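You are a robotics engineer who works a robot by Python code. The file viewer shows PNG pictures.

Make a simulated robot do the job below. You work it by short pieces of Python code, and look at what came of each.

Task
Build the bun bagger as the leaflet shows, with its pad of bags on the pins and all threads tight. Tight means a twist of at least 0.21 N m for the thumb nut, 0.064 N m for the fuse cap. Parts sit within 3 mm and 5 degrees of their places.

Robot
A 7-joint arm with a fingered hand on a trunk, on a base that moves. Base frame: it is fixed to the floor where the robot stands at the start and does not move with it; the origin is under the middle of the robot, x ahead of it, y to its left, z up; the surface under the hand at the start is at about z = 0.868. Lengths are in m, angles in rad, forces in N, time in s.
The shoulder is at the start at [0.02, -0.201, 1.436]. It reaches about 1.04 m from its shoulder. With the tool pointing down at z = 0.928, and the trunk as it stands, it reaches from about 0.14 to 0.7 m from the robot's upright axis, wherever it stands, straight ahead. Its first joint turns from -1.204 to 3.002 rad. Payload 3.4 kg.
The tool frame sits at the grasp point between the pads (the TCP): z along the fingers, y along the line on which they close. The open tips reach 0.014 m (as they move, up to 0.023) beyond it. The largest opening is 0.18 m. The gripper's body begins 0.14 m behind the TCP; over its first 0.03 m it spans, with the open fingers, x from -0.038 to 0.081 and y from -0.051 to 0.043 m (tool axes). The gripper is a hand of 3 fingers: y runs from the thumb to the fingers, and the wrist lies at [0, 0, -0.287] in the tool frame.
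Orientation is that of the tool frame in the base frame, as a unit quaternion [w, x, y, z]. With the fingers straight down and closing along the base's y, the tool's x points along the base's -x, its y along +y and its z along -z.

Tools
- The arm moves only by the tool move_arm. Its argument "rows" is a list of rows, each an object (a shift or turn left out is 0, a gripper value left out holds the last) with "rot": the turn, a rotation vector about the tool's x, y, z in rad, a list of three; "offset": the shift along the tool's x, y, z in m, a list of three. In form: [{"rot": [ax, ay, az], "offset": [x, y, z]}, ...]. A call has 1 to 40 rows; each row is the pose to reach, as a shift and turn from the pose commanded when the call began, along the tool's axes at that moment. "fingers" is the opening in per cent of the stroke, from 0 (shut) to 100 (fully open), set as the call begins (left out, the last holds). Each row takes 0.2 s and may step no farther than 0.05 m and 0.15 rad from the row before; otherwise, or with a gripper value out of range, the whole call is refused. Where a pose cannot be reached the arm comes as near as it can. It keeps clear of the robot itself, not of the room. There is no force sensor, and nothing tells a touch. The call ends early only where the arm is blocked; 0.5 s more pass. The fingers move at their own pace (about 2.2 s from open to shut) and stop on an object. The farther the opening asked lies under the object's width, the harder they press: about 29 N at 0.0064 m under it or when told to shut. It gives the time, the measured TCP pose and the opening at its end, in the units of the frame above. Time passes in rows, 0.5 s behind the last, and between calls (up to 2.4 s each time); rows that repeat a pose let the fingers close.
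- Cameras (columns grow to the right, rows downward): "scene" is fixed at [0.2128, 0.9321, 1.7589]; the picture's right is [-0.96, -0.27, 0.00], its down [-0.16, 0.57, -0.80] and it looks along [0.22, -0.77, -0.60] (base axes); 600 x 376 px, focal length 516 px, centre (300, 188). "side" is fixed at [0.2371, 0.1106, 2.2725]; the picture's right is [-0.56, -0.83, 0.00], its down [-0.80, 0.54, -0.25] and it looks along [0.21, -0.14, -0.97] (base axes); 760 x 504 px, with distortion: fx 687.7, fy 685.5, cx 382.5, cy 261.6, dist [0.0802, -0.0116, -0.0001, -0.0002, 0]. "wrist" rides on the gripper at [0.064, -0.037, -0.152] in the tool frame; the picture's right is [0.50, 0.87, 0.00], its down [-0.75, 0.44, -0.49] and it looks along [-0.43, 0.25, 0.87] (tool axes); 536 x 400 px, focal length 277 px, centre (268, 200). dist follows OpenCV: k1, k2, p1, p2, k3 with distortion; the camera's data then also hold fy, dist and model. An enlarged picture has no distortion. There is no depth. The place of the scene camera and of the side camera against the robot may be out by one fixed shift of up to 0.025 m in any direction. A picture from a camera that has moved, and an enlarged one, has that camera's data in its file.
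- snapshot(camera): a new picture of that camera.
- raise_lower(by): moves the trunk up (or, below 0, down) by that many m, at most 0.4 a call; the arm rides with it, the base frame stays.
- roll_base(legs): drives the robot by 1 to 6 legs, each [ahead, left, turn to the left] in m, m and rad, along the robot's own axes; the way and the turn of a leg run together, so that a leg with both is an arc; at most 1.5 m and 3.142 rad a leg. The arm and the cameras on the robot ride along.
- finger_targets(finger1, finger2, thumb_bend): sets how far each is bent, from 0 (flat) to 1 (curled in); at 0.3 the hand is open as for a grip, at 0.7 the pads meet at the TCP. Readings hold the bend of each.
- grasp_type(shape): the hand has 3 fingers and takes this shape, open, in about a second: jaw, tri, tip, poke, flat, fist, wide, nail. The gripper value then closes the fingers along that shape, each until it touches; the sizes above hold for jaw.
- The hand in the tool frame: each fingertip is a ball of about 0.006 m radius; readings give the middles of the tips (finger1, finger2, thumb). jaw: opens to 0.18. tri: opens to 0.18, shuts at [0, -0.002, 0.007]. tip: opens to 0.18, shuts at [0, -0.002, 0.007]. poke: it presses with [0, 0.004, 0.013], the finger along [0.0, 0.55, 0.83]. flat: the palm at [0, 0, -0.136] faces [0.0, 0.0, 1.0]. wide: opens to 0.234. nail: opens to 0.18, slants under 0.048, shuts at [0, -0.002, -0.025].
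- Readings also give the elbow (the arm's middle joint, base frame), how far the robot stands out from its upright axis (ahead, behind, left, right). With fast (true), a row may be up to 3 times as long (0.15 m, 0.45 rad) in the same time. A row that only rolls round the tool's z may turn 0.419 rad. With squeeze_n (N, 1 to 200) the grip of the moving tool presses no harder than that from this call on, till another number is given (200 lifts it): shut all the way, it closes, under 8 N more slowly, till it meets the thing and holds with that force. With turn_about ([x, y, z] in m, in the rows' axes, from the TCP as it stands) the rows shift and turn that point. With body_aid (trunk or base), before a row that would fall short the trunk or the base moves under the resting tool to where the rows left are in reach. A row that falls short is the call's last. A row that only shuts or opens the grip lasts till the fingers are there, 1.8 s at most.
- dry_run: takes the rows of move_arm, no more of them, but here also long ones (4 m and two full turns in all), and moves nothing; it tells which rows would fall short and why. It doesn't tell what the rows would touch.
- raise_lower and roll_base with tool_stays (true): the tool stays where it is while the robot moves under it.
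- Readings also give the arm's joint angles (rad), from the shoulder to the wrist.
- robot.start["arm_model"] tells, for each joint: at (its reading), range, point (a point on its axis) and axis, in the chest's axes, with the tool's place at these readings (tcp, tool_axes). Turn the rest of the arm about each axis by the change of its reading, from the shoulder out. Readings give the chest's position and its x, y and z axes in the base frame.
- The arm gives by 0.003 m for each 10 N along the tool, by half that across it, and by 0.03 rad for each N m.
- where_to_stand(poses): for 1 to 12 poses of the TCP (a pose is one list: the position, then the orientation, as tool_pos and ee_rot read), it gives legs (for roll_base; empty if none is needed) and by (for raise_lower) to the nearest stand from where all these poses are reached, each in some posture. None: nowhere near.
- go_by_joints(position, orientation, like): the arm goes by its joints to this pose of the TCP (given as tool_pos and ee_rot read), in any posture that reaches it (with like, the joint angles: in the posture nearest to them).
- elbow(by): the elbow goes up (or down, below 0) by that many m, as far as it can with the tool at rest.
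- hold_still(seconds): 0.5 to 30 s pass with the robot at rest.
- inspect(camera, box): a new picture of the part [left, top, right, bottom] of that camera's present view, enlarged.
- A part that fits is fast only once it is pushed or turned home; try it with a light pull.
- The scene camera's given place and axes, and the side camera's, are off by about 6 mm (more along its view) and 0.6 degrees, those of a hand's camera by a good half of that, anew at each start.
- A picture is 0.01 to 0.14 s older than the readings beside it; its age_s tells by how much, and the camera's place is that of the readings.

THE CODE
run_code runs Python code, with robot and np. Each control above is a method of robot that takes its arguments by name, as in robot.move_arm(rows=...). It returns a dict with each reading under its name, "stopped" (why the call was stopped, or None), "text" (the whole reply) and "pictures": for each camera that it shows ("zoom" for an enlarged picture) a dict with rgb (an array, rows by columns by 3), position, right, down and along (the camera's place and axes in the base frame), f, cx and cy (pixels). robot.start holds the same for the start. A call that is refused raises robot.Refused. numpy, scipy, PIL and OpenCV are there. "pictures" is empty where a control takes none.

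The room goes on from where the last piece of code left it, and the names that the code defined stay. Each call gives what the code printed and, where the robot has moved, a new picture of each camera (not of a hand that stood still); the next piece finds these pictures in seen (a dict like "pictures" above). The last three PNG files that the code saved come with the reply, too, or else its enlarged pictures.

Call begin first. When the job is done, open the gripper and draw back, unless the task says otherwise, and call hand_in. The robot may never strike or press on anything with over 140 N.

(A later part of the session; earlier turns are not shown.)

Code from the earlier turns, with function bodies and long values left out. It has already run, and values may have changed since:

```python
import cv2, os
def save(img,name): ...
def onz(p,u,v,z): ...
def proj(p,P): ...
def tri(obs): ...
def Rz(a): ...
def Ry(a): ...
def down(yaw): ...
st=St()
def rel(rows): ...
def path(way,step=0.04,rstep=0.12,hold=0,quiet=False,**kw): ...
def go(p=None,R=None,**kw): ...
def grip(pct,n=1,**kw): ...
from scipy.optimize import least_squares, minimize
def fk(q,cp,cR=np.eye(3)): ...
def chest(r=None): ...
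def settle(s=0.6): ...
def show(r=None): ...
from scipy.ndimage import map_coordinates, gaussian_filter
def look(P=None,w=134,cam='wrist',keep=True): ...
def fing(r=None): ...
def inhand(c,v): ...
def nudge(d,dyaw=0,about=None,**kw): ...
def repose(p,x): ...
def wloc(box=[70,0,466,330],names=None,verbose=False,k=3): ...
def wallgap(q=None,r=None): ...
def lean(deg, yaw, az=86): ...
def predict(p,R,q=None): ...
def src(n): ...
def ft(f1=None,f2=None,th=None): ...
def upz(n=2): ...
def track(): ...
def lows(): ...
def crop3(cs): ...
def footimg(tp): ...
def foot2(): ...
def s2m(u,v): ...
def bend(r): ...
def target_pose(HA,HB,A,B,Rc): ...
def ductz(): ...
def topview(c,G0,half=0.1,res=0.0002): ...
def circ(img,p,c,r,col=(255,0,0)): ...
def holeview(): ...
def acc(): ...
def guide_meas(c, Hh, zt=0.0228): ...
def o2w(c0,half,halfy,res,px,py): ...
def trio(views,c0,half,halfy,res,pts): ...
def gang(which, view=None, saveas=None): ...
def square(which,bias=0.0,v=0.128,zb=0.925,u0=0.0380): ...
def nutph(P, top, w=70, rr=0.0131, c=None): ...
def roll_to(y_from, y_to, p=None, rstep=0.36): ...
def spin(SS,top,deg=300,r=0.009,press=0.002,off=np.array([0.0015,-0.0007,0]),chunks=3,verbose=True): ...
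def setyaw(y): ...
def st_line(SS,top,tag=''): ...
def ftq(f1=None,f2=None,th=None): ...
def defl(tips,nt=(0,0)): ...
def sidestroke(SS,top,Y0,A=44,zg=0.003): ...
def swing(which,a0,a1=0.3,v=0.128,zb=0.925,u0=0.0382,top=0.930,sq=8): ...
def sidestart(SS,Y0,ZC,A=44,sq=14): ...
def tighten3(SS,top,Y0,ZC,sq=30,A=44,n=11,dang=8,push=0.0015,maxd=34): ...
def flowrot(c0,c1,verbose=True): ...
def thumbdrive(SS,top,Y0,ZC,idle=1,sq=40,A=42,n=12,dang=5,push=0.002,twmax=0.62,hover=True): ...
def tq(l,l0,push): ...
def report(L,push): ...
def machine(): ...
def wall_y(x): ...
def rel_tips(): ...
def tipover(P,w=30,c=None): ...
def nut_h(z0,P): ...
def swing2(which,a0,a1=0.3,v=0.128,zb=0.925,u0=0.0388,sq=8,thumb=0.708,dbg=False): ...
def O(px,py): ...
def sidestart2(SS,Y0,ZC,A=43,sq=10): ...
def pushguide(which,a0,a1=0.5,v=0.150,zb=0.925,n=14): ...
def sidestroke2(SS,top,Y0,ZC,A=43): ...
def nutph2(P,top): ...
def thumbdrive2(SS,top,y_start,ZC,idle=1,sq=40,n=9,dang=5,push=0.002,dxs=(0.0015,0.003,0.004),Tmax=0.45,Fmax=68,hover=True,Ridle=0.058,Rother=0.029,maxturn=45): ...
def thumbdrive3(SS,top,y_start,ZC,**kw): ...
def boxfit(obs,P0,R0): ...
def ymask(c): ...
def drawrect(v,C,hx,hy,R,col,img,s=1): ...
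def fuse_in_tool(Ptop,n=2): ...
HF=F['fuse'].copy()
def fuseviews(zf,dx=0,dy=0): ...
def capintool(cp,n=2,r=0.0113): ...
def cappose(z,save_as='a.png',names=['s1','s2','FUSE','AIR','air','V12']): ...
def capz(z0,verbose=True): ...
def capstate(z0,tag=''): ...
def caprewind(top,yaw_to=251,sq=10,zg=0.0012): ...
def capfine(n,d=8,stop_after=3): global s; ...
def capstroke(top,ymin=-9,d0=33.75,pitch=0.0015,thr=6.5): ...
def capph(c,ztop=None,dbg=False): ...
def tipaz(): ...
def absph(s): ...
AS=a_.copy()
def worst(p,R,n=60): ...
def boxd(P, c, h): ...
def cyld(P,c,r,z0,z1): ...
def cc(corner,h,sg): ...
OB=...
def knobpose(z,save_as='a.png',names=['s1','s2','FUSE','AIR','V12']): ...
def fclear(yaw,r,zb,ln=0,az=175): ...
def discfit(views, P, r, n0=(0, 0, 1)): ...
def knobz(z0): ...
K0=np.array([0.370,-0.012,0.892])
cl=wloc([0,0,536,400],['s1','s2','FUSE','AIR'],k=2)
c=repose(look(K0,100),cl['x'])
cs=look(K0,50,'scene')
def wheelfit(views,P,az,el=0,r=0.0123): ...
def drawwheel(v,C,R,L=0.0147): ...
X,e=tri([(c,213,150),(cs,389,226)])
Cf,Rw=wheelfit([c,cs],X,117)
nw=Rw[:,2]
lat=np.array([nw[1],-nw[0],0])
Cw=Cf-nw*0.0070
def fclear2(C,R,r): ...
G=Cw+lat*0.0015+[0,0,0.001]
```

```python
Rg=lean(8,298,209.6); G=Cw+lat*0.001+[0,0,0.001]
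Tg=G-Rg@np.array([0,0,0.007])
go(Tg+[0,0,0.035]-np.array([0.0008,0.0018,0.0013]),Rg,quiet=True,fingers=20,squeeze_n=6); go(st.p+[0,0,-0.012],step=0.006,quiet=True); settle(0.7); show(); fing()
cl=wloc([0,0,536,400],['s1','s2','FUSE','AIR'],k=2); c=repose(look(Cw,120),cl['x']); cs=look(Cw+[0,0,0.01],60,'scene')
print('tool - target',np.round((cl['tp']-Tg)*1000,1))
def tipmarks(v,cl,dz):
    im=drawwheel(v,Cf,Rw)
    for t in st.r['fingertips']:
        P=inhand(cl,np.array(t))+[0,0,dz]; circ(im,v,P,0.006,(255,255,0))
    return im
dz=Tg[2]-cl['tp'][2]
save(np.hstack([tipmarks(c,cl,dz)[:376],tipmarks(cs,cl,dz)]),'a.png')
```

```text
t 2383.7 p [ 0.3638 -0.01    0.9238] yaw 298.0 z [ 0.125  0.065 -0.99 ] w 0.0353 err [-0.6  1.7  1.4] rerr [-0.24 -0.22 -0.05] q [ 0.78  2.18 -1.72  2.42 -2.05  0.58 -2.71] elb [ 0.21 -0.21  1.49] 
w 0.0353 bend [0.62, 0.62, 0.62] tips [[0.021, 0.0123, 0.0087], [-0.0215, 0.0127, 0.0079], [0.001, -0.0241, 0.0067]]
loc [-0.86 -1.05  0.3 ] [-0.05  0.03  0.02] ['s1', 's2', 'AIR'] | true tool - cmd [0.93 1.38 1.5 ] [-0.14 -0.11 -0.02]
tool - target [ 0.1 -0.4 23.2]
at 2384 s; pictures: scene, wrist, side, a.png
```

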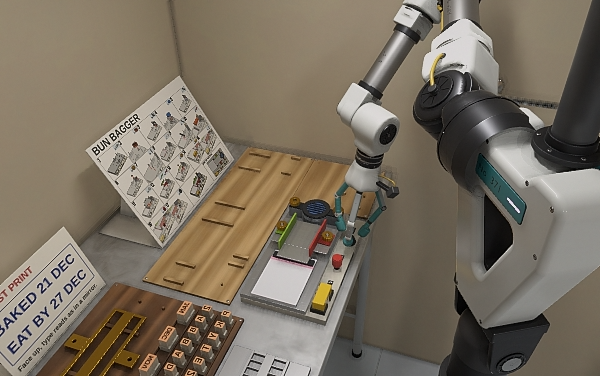

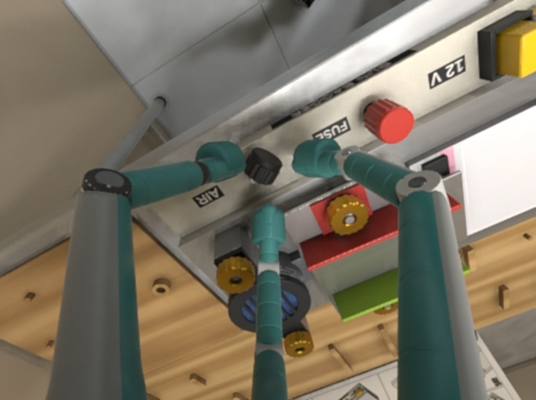

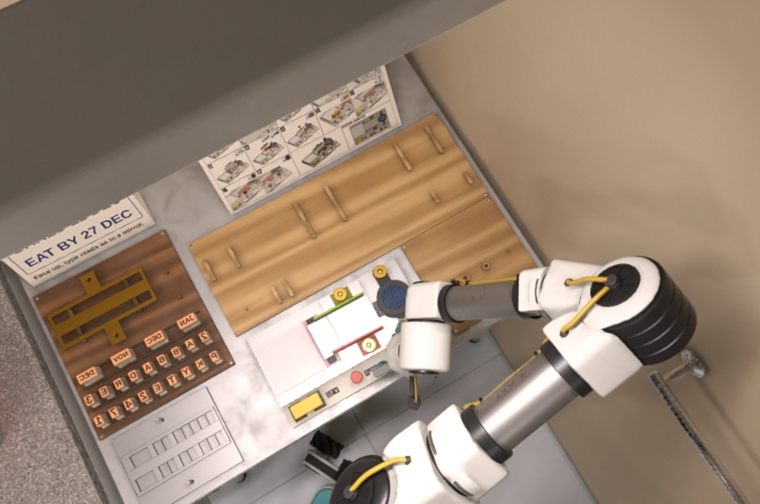

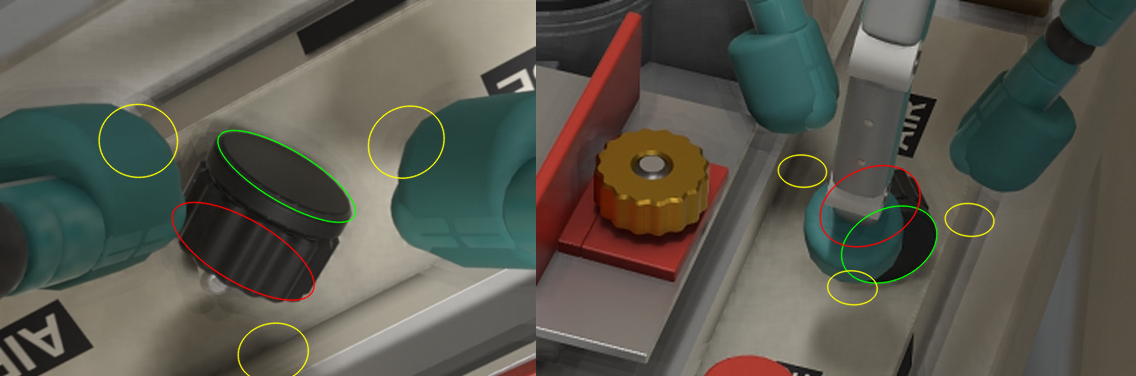

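```python
go(st.p+[0,0.0003,-0.012],step=0.004,quiet=True); settle(0.5); print(upz()*1000)
go(st.p+[0,0,-0.011],step=0.003,quiet=True); settle(0.5); print(upz()*1000); fing()
cl=wloc([0,0,536,400],['s1','s2','FUSE','AIR'],k=2); c=repose(look(Cw,120),cl['x']); cs=look(Cw+[0,0,0.01],60,'scene')
print('tool - target',np.round((cl['tp']-Tg)*1000,1))
save(np.hstack([tipmarks(c,cl,0)[:376],tipmarks(cs,cl,0)]),'a.png')
```

```text
[1.8893672  0.67398137 1.63325257]
[0.21904135 1.49909285 1.22203064]
w 0.0353 bend [0.62, 0.62, 0.62] tips [[0.021, 0.0123, 0.0087], [-0.0215, 0.0127, 0.0079], [0.001, -0.0241, 0.0067]]
loc [0.31 0.34 0.34] [-0.01 -0.    0.02] ['s2', 'AIR'] | true tool - cmd [0.55 1.83 1.58] [-0.29 -0.22 -0.06]
tool - target [-0.3  0.3  0.3]
at 2387 s; pictures: scene, wrist, side, a.png
```

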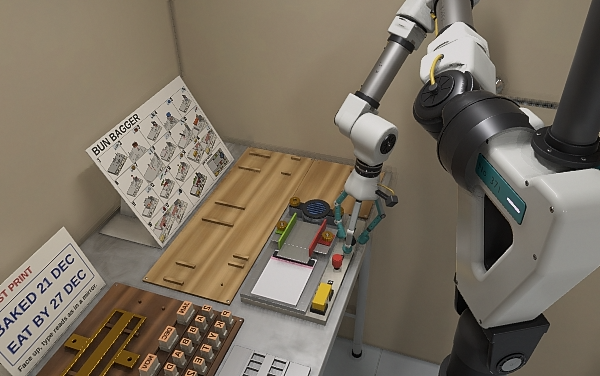

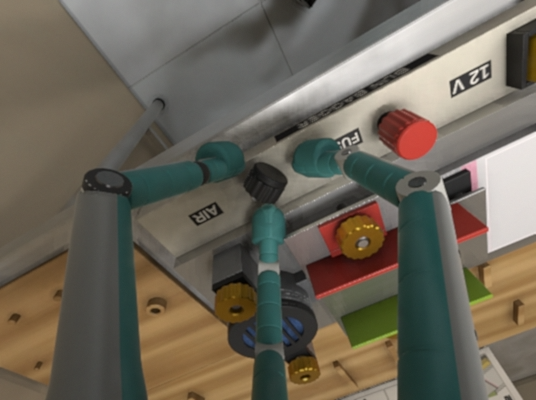

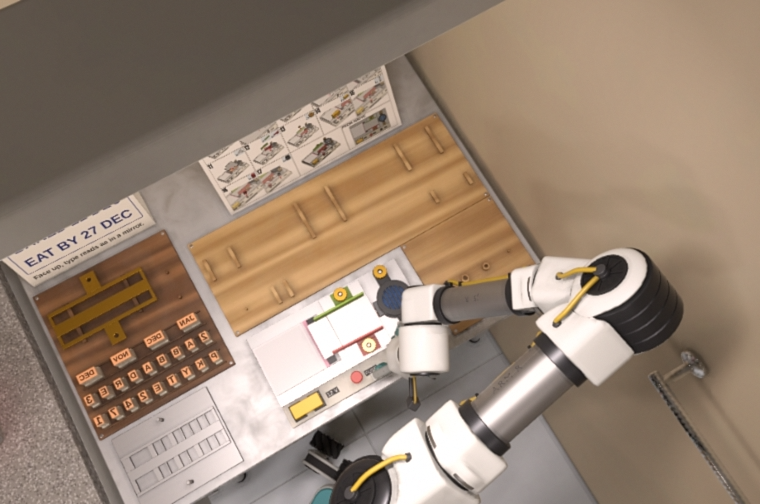

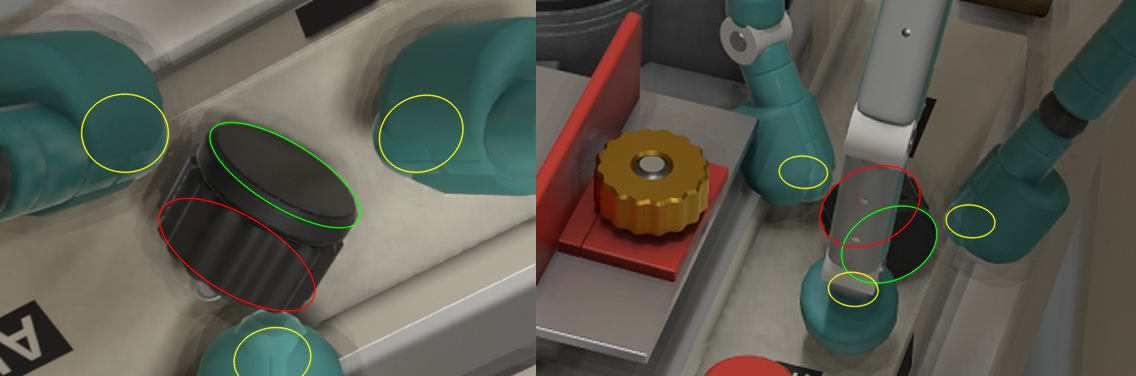

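```python
grip(14,2,squeeze_n=6); settle(0.5); fing(); i1=look(Cw,120)['rgb'][:376]
grip(0,2,squeeze_n=6); settle(0.7); fing(); i2=look(Cw,120)['rgb'][:376]; cs=look(Cw+[0,0,0.01],60,'scene')
save((255*(np.hstack([i1,i2,cs['rgb']])/255.)**0.7),'a.png')
```

```text
w 0.0259 bend [0.64, 0.64, 0.64] tips [[0.0153, 0.0106, 0.0076], [-0.0173, 0.0095, 0.0063], [0.0003, -0.0193, 0.0065]]
w 0.016 bend [0.67, 0.67, 0.67] tips [[0.0116, 0.0057, 0.0075], [-0.0102, 0.0066, 0.0065], [-0.0002, -0.012, 0.0058]]
at 2391 s; pictures: scene, wrist, side, a.png
```

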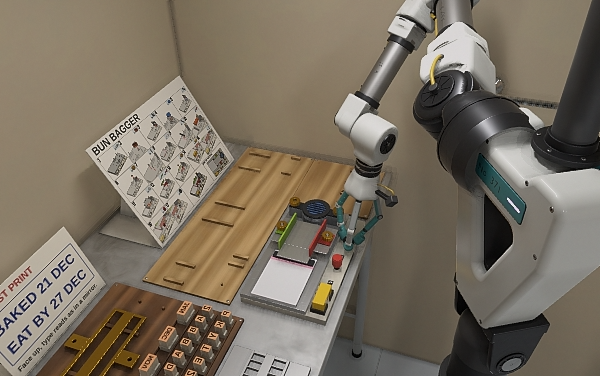

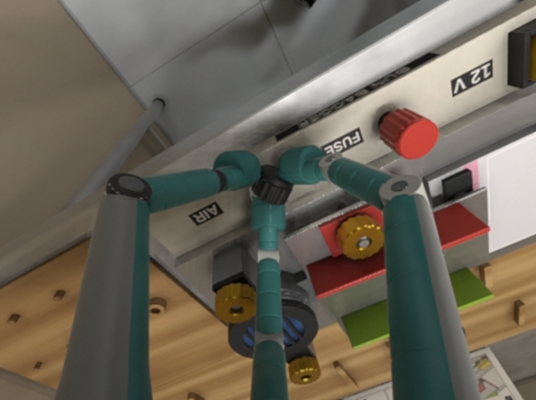

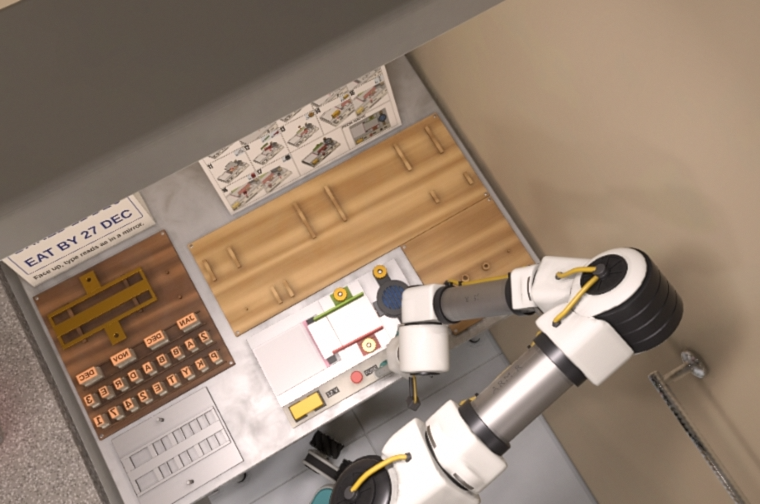

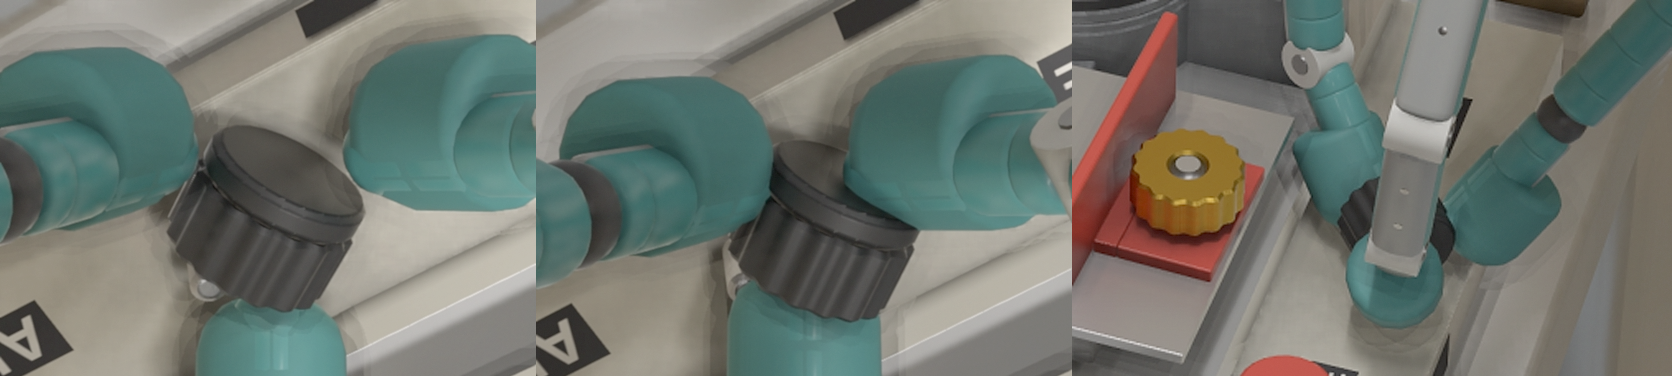

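```python
go(st.p+[0,0,0.012],step=0.003,quiet=True); settle(0.5); fing(); i1=look(st.p,110)['rgb'][:376]
settle(1.5); fing(); i2=look(st.p,110)['rgb'][:376]; cs=look(st.p,60,'scene')
save((255*(np.hstack([i1,i2,cs['rgb']])/255.)**0.7),'a.png')
```

```text
w 0.0149 bend [0.67, 0.67, 0.67] tips [[0.0116, 0.0057, 0.0075], [-0.0102, 0.0066, 0.0065], [-0.0002, -0.012, 0.0058]]
w 0.0149 bend [0.67, 0.67, 0.67] tips [[0.0118, 0.0074, 0.0063], [-0.0102, 0.0066, 0.0065], [-0.0002, -0.012, 0.0058]]
at 2394 s; pictures: scene, wrist, side, a.png
```

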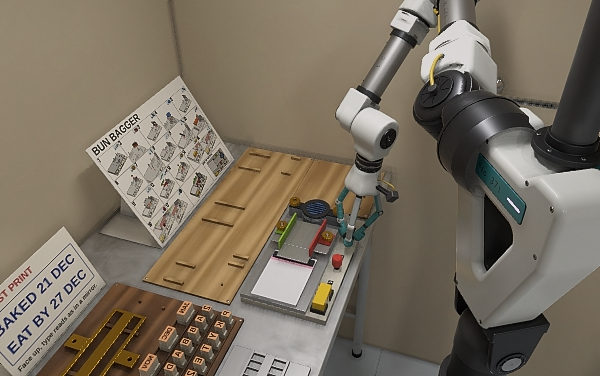

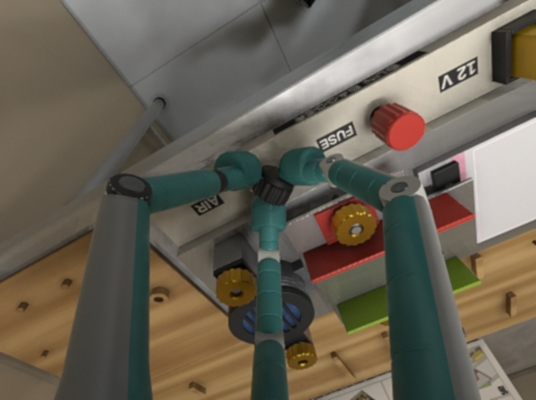

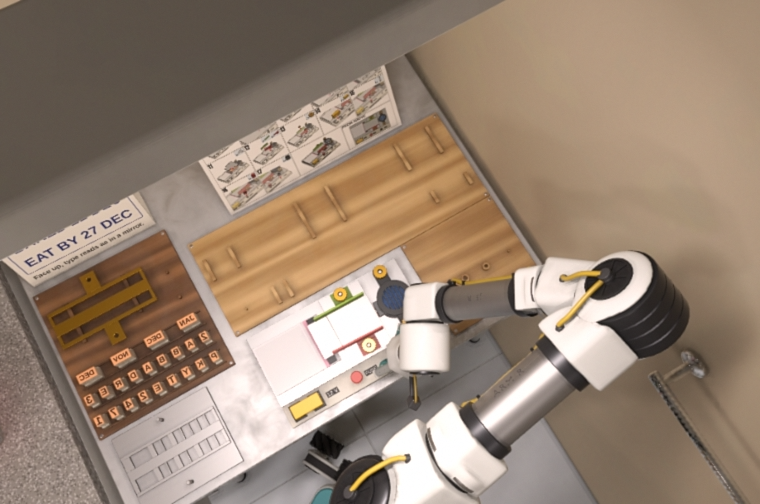

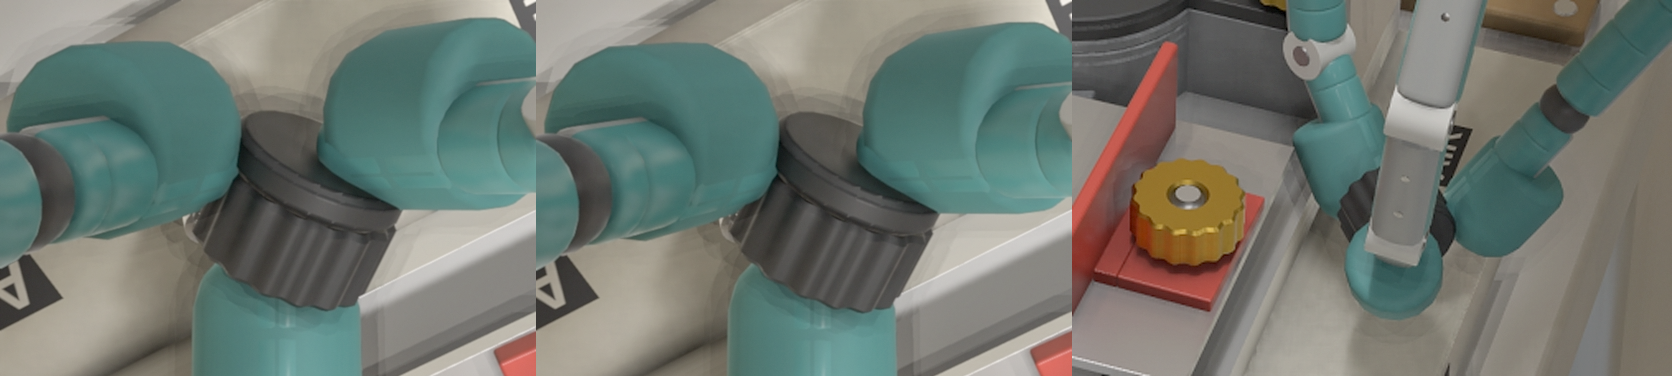

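```python
zrel=st.p[2]-0.012-(0.8793-0.868)
Rp=Rz(-37)@st.R; PP=np.array([0.632,-0.045])
way=[(np.array([st.p[0],st.p[1],0.972]),st.R),(np.array([0.50,-0.03,0.975]),Rz(-30)@st.R),(np.array([PP[0],PP[1],0.972]),Rp),(np.array([PP[0],PP[1],zrel+0.015]),Rp)]
dr=robot.dry_run(rows=rel(way)); print(dr['text'])
if 'every row' in dr['text']:
    path(way,step=0.025,quiet=True); settle(0.6); show(); fing(); print(wallgap())
    P=st.p+[0,0,-0.007]; c=look(P,120); cs=look(P,90,'scene'); save((255*(np.hstack([c['rgb'][:376],cs['rgb']])/255.)**0.7),'a.png'); print(upz()*1000)
```

```text
every row is in reach
fingertips at the last pose, as now bent (base frame): [[0.641, -0.033, 0.899], [0.636, -0.056, 0.899], [0.62, -0.042, 0.897]]
t 2399.6 p [ 0.6313 -0.045   0.9041] yaw 261.1 z [ 0.143 -0.022 -0.99 ] w 0.0169 err [-0.7  0.   1. ] rerr [-0.27 -0.26  0.04] q [ 0.5   1.76 -1.1   1.75 -1.62  0.84 -2.43] elb [ 0.35 -0.2   1.4 ] 
w 0.0169 bend [0.67, 0.67, 0.66] tips [[0.0106, 0.0071, 0.0067], [-0.0115, 0.0072, 0.0072], [-0.0002, -0.012, 0.0058]]
{'house': 0.261, 'elbow': 0.082, 'palm': 0.318, 'cam': 0.428, 'knuck': 0.304}
[ 0.82746067 -0.33524696  1.91238352]
at 2400 s; pictures: scene, wrist, side, a.png
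```

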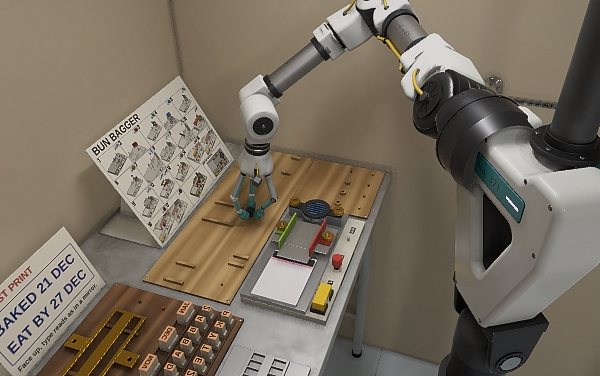

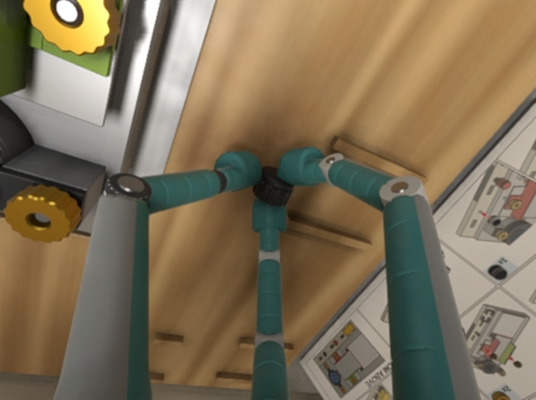

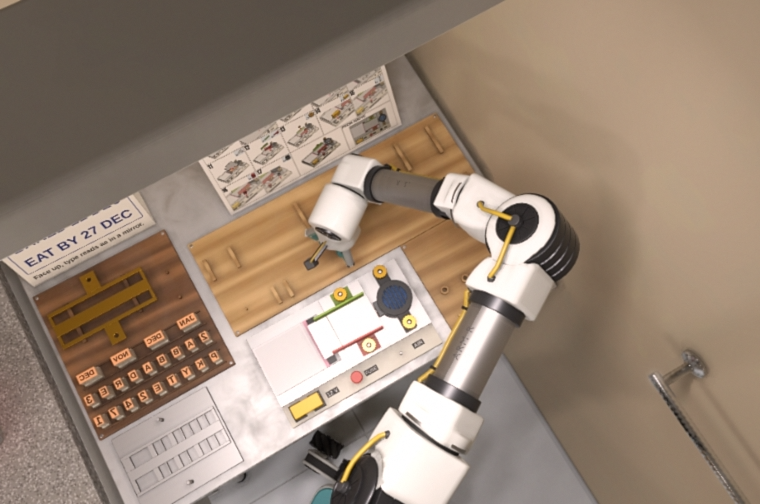

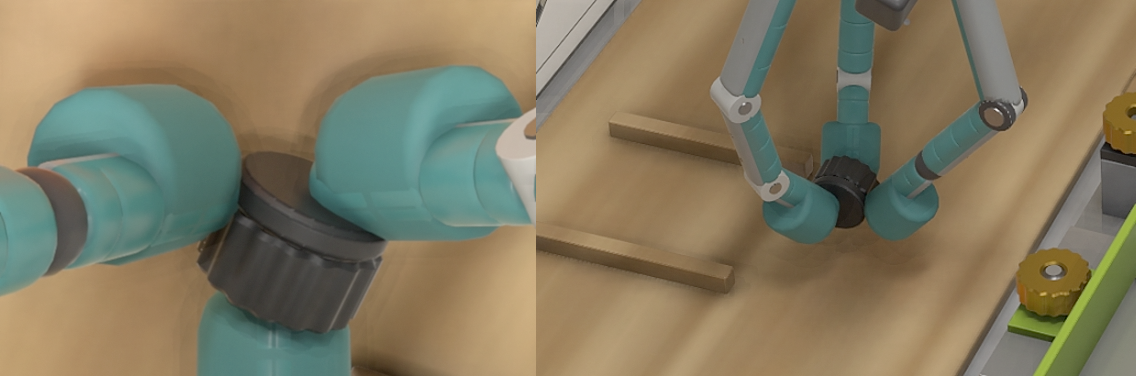

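```python
print('rail ends',onz(cs,194,268,0.876),onz(cs,274,160,0.876),'tray edge',onz(cs,450,330,0.868))
go([0.612,-0.045,st.p[2]],quiet=True); go([0.612,-0.045,zrel+0.0035],step=0.004,quiet=True); go([0.612,-0.045,zrel+0.0003],step=0.0015,quiet=True); settle(0.6); print(upz()*1000); fing()
grip(12,2,squeeze_n=6); grip(25,2); settle(0.7); fing()
P=st.p+[0.005,0,-0.007]; c=look(P,120); cs=look(P,60,'scene'); save((255*(np.hstack([c['rgb'][:376],cs['rgb']])/255.)**0.7),'a.png')
```

```text
rail ends [ 0.67555009 -0.01443174  0.876     ] [ 0.66879692 -0.08637173  0.876     ] tray edge [ 0.56970094 -0.01401766  0.868     ]
[0.07820472 0.25213231 1.36887706]
w 0.0161 bend [0.67, 0.67, 0.66] tips [[0.0106, 0.0071, 0.0067], [-0.0115, 0.0072, 0.0072], [-0.0002, -0.012, 0.0058]]
w 0.0459 bend [0.6, 0.6, 0.6] tips [[0.0257, 0.0137, 0.0063], [-0.0255, 0.0153, 0.0066], [0.0006, -0.029, 0.0067]]
at 2406 s; pictures: scene, wrist, side, a.png
```

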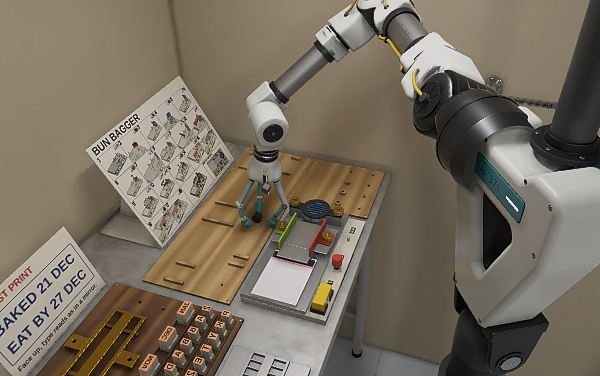

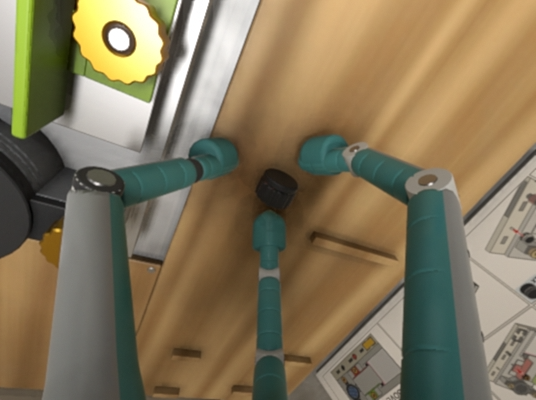

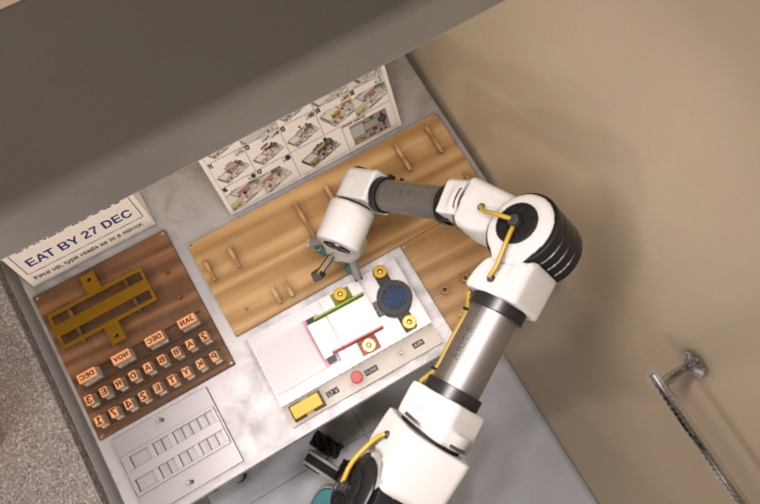

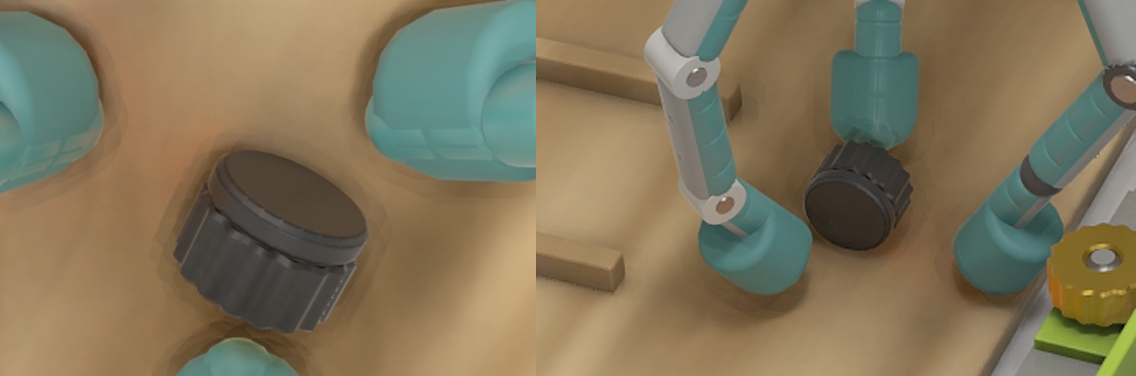

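```python
for v in (c,cs): v['rgb']=(255*(v['rgb']/255.)**0.7).astype(np.uint8)
X,e=tri([(c,292,194),(cs,312,214)]); print(X,e)
Cf,Rw=wheelfit([c,cs],X,82); nw=Rw[:,2].copy(); azw=np.degrees(np.arctan2(nw[1],nw[0]))
go(st.p+[0,0,0.04],step=0.01,quiet=True)
go([Cf[0],Cf[1]-0.003,0.925],down(azw+90),quiet=True,fingers=25); settle(0.7); show()
c=look(Cf,120); cs=look(Cf,60,'scene')
for v in (c,cs): v['rgb']=(255*(v['rgb']/255.)**0.7).astype(np.uint8)
save(np.hstack([drawwheel(c,Cf,Rw)[:376],drawwheel(cs,Cf,Rw)]),'a.png'); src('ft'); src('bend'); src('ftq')
```

```text
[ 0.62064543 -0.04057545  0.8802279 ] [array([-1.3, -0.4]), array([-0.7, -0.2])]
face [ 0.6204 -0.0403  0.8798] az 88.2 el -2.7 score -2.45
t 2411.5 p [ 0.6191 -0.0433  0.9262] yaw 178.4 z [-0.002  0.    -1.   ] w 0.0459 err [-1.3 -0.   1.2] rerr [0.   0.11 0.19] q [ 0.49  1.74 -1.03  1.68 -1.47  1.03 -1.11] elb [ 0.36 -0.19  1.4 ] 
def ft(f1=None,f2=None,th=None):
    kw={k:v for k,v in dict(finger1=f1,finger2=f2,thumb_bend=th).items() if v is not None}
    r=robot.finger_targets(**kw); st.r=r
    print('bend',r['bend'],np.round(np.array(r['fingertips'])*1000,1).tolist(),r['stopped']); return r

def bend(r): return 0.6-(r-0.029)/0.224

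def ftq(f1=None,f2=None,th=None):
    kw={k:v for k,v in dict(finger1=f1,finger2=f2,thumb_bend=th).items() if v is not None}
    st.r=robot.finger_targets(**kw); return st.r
at 2412 s; pictures: scene, wrist, side, a.png
```

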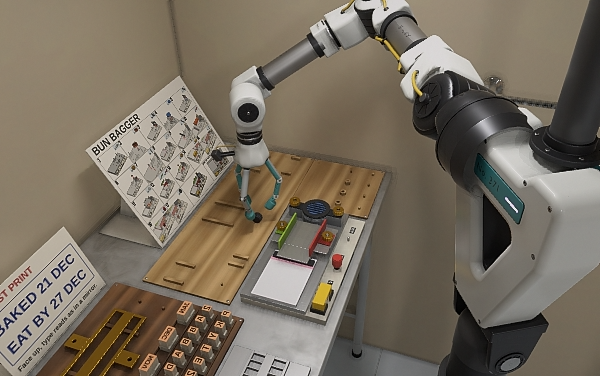

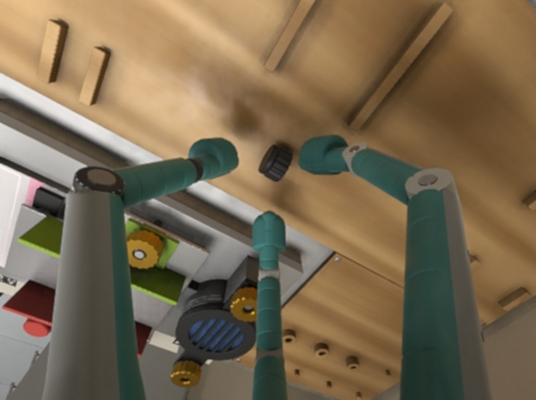

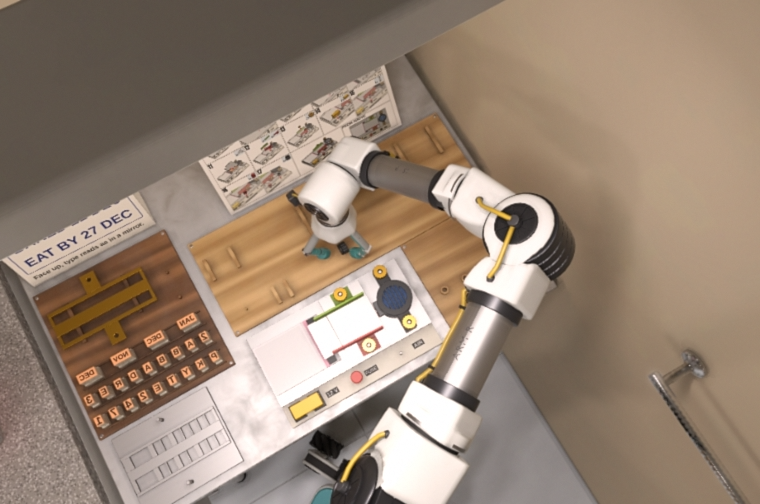

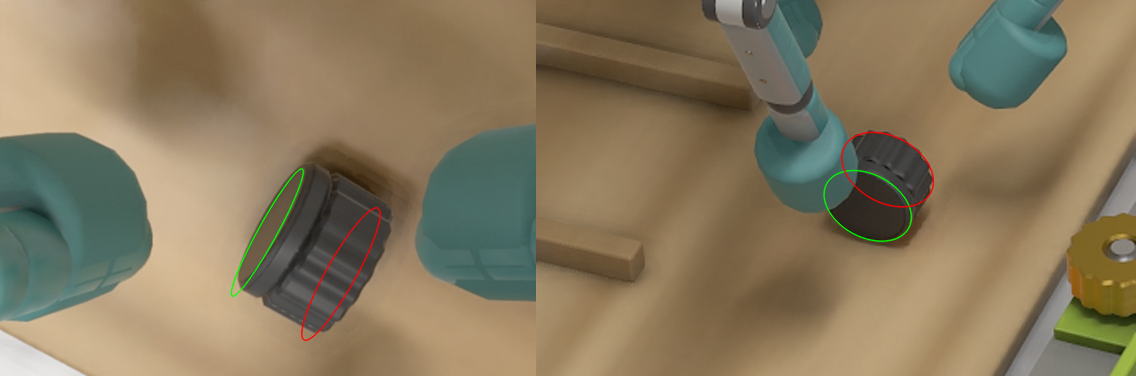

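```python
Cf,Rw=wheelfit([c,cs],Cf+[0,0,0.001],azw-2); nw=Rw[:,2].copy(); nw[2]=0; nw/=np.linalg.norm(nw); azw=np.degrees(np.arctan2(nw[1],nw[0]))
Ra=down(azw+90); Ga=Cf+nw*0.0008; Ga[2]=0.8812; Ta=Ga+[0,0,0.007]
ft(bend(0.028),bend(0.028),bend(0.0115))
e0=upz(2); print(e0*1000)
go(Ta-np.array([0,0,0.001])+[0,0,0.02],Ra,step=0.015,quiet=True); settle(0.5)
go(st.p+[0,0,-0.02],step=0.005,quiet=True); settle(0.6)
c=look(Cf,120); cs=look(Cf,60,'scene'); print('tool - target',np.round((c['tp']-Ta)*1000,1)); fing()
for v in (c,cs): v['rgb']=(255*(v['rgb']/255.)**0.7).astype(np.uint8)
save(np.hstack([tipmarks(c,c,0)[:376],tipmarks(cs,c,0)]),'a.png')
```

```text
face [ 0.622  -0.0404  0.8788] az 88.9 el -0.4 score -2.32
bend [0.6, 0.6, 0.65] [[25.7, 13.7, 6.3], [-25.5, 15.3, 6.6], [0.4, -16.4, 7.6]] None
[1.02094315 0.1738405  0.68722855]
tool - target [-0.7  0.9 -0.2]
w 0.0216 bend [0.6, 0.6, 0.67] tips [[0.0257, 0.0137, 0.0063], [-0.0255, 0.0153, 0.0066], [0.0005, -0.0136, 0.0072]]
at 2416 s; pictures: scene, wrist, side, a.png
```

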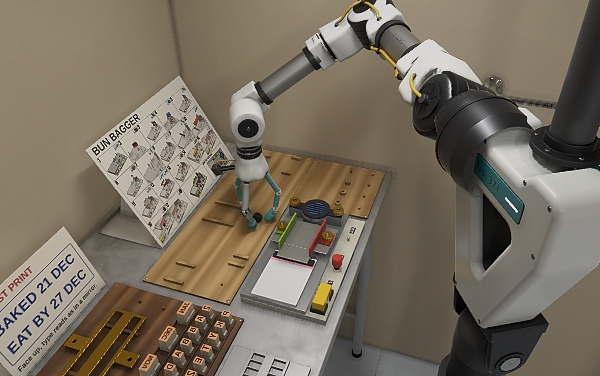

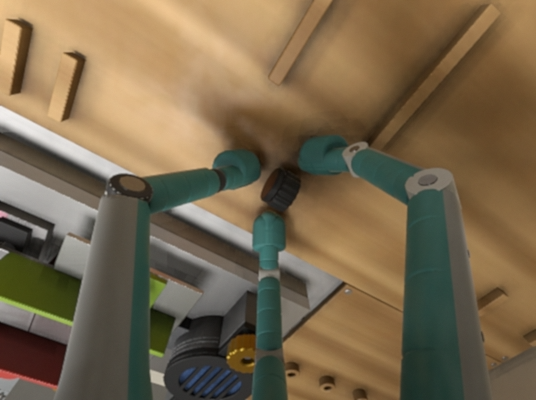

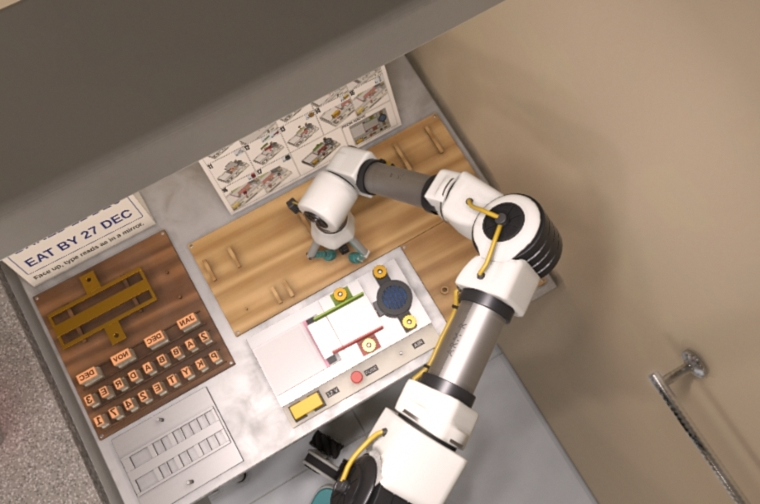

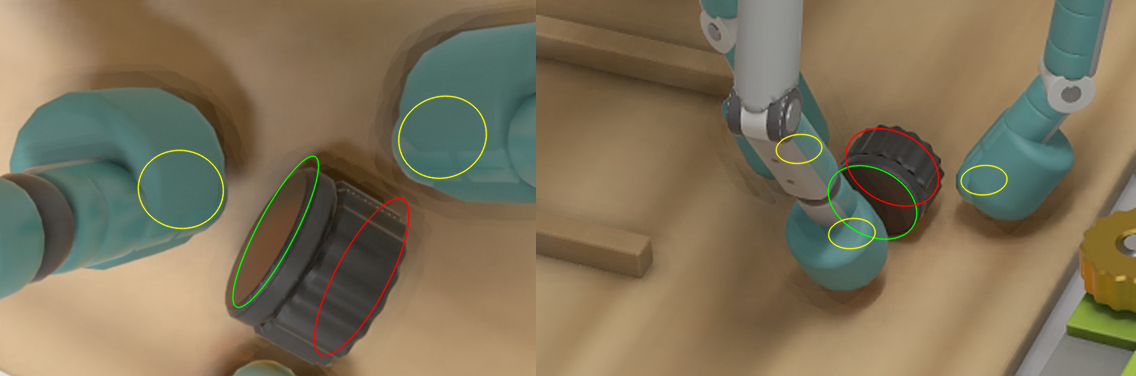

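```python
nudge([-0.0013,-0.0008,0],quiet=True); settle(0.5)
ft(bend(0.024),bend(0.024),bend(0.0065)); settle(0.5); i0=look(Cf,120)['rgb'][:376]
ft(bend(0.014),bend(0.014)); settle(0.7); fing(); i1=look(Cf,120)['rgb'][:376]; cs=look(Cf,60,'scene')
save((255*(np.hstack([i0,i1,cs['rgb']])/255.)**0.7),'a.png')
```

```text
bend [0.62, 0.62, 0.7] [[20.9, 11.6, 6.9], [-22.6, 13.3, 6.8], [0.1, -5.8, 7.6]] None
bend [0.64, 0.64, 0.69] [[16.4, 9.2, 8.5], [-17.8, 10.1, 7.6], [0.3, -6.9, 7.2]] None
w 0.0078 bend [0.64, 0.64, 0.69] tips [[0.0164, 0.0092, 0.0085], [-0.0178, 0.0101, 0.0076], [0.0003, -0.0069, 0.0072]]
at 2421 s; pictures: scene, wrist, side, a.png
```

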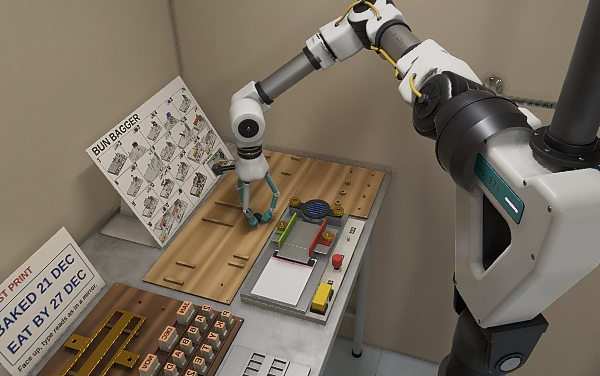

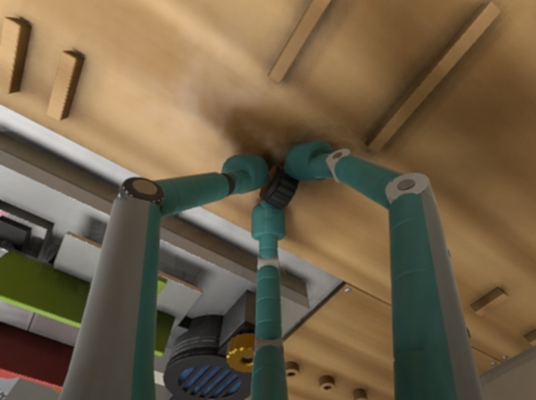

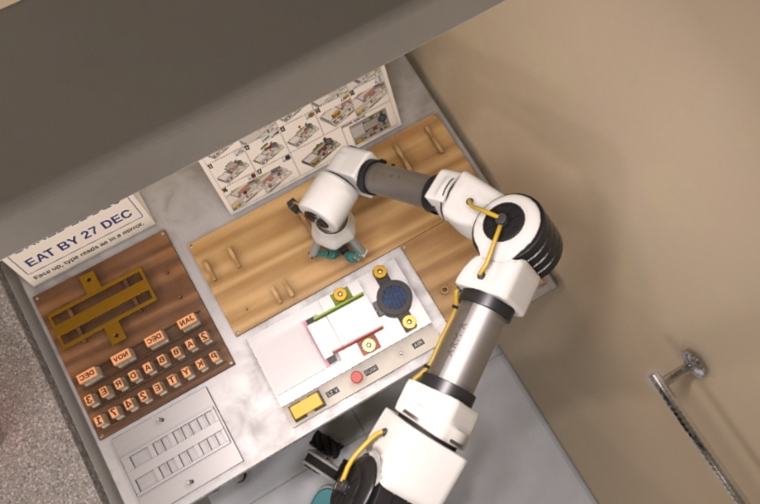

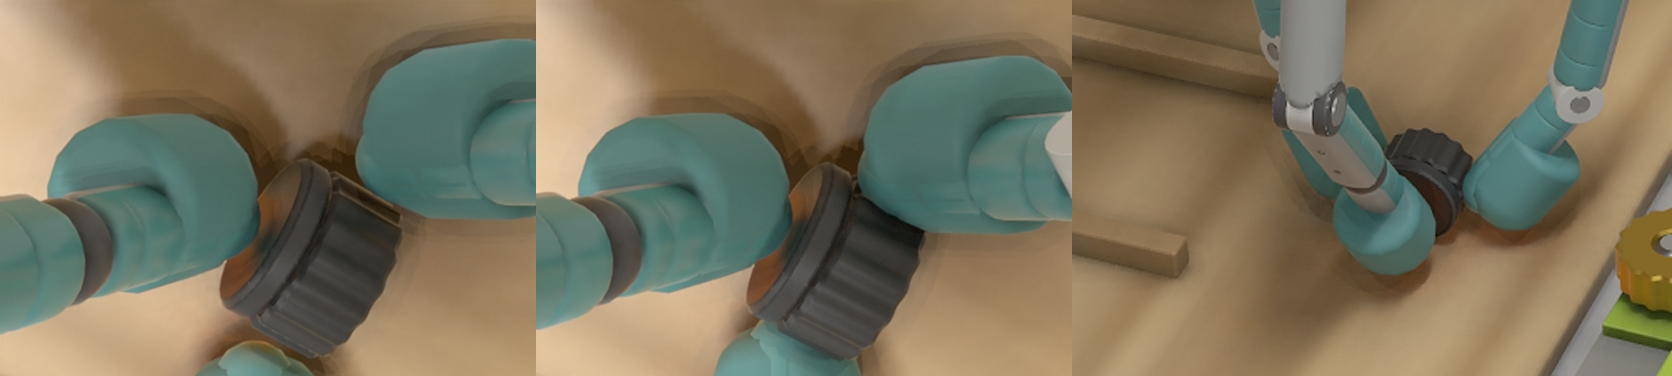

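```python
kc=np.array([0,0.0075,0.0075])   # knob centre in tool
go(st.p+[0,0,0.016],step=0.004,quiet=True); settle(0.5); fing()
Kc=np.array([0.615,-0.005,0.897]); Rt=lean(55,azw+90,azw+180)
way=[(Kc-lean(a,azw+90,azw+180)@kc,lean(a,azw+90,azw+180)) for a in (0,15,30,45,55)]
dr=robot.dry_run(rows=rel(way+[(way[-1][0]-[0,0,0.015],Rt)])); print(dr['text']); q=predict(*way[-1]); print(np.round(fk(q,*chest())[2],3))
c=look(st.p,120); save(c['rgb'],'a.png')
```

```text
w 0.0078 bend [0.64, 0.64, 0.69] tips [[0.0164, 0.0092, 0.0085], [-0.0178, 0.0101, 0.0076], [0.0003, -0.0069, 0.0072]]
every row is in reach
fingertips at the last pose, as now bent (base frame): [[0.63, -0.005, 0.882], [0.596, -0.005, 0.881], [0.614, 0.004, 0.896]]
ik err 0.0004 [ 0.56  1.6  -1.68  1.25  0.1   1.16 -2.54] {'house': 0.085, 'elbow': 0.089, 'palm': 0.237, 'cam': 0.289, 'knuck': 0.318}
[[ 0.147  0.214  1.356]
 [ 0.181  0.147  1.356]
 [ 0.231  0.043  1.358]
 [ 0.362 -0.193  1.334]
 [ 0.431 -0.235  1.247]
 [ 0.61  -0.242  1.073]
 [ 0.611 -0.197  1.041]]
at 2423 s; pictures: scene, wrist, side, a.png
```

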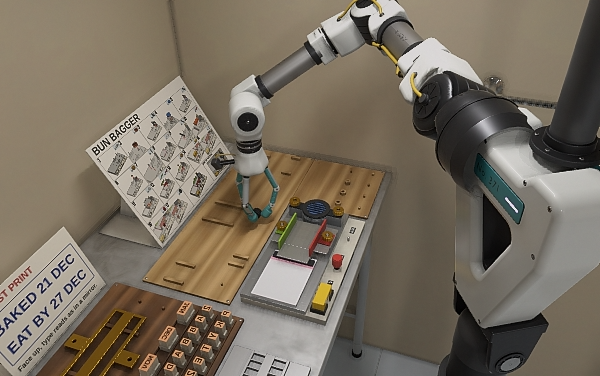

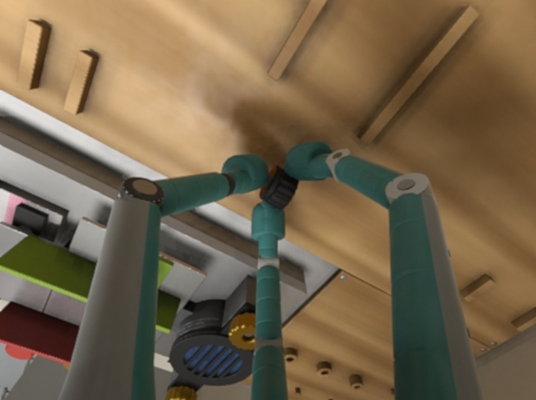

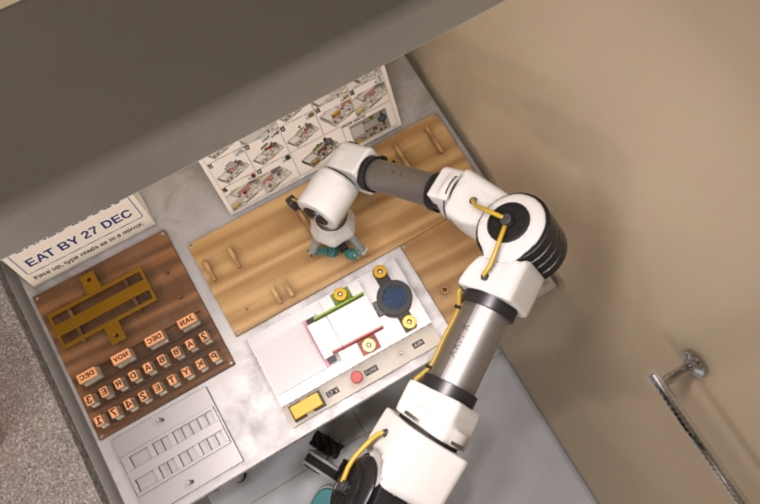

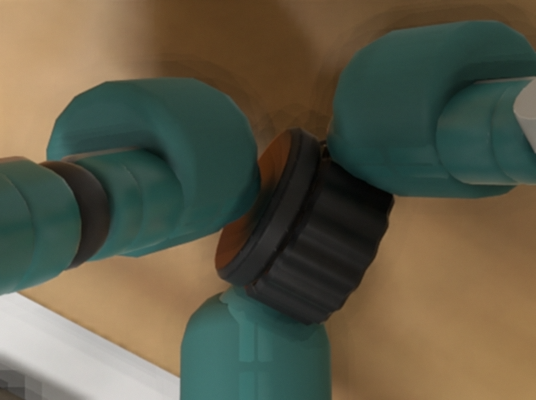

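```python
Kc=np.array([0.617,-0.005,0.897])
way=[(Kc-lean(a,azw+90,azw+180)@kc,lean(a,azw+90,azw+180)) for a in (0,15,30,42,53)]
path(way,rstep=0.09,quiet=True); go(st.p+[0,0,-0.011],step=0.004,quiet=True); settle(0.7); show(); fing(); print(wallgap(),upz()*1000)
P=Kc-[0,0,0.011]; c=look(P,120); cs=look(P,80,'scene'); save((255*(np.hstack([c['rgb'][:376],cs['rgb']])/255.)**0.7),'a.png')
```

```text
t 2427.5 p [ 0.6164 -0.006   0.8989] yaw 178.9 z [ 0.015  0.797 -0.604] w 0.0078 err [-0.6  0.5  2.4] rerr [-0.18  0.05 -0.03] q [ 0.56  1.61 -1.67  1.3   0.07  1.09 -2.52] elb [ 0.36 -0.19  1.34] 
w 0.0078 bend [0.64, 0.64, 0.69] tips [[0.0164, 0.0092, 0.0085], [-0.017, 0.0102, 0.0078], [0.0003, -0.0069, 0.0072]]
{'house': 0.092, 'elbow': 0.086, 'palm': 0.242, 'cam': 0.296, 'knuck': 0.32} [ 0.39808806 -0.10544665  1.50870687]
at 2428 s; pictures: scene, wrist, side, a.png
```

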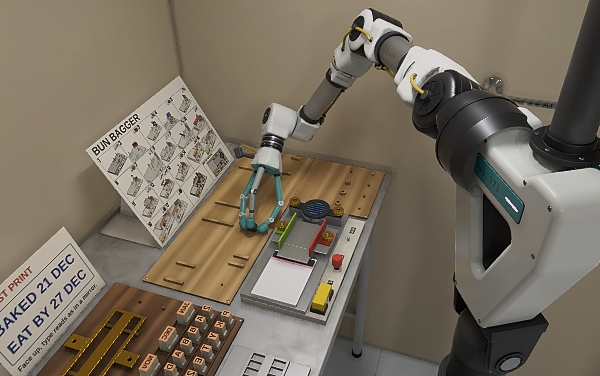

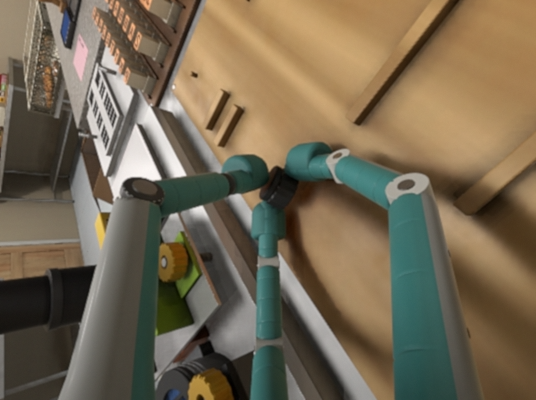

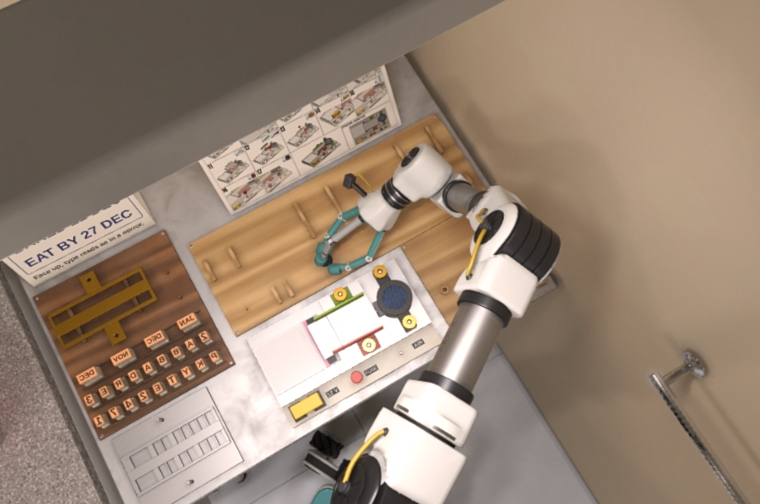

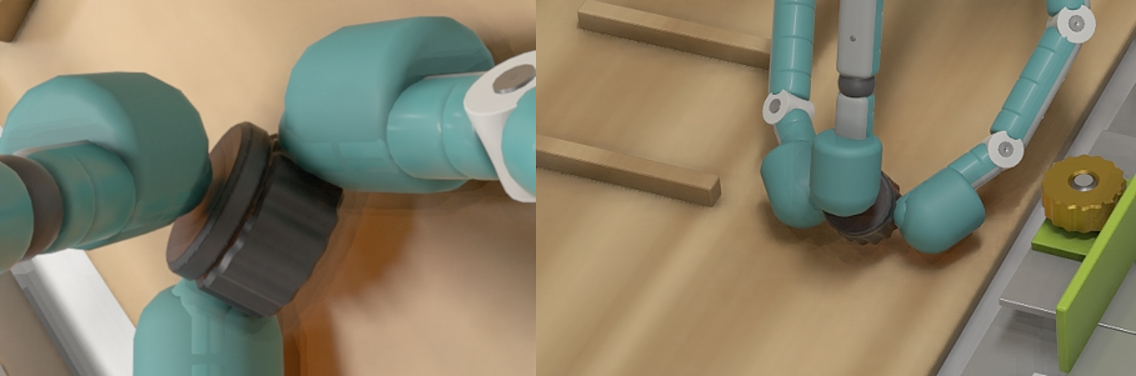

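```python
go(st.p+[0,0,-0.0052],step=0.002,quiet=True); settle(0.5); print(upz()*1000)
ft(bend(0.026),bend(0.026)); settle(0.6)
P=Kc-[0,0,0.018]; c=look(P,120); cs=look(P,80,'scene'); save((255*(np.hstack([c['rgb'][:376],cs['rgb']])/255.)**0.7),'a.png')
```

```text
[0.8585661  0.28455711 2.69043051]
bend [0.61, 0.61, 0.69] [[23.0, 13.6, 8.1], [-22.6, 13.2, 7.8], [0.3, -6.9, 7.2]] None
at 2430 s; pictures: scene, wrist, side, a.png
```

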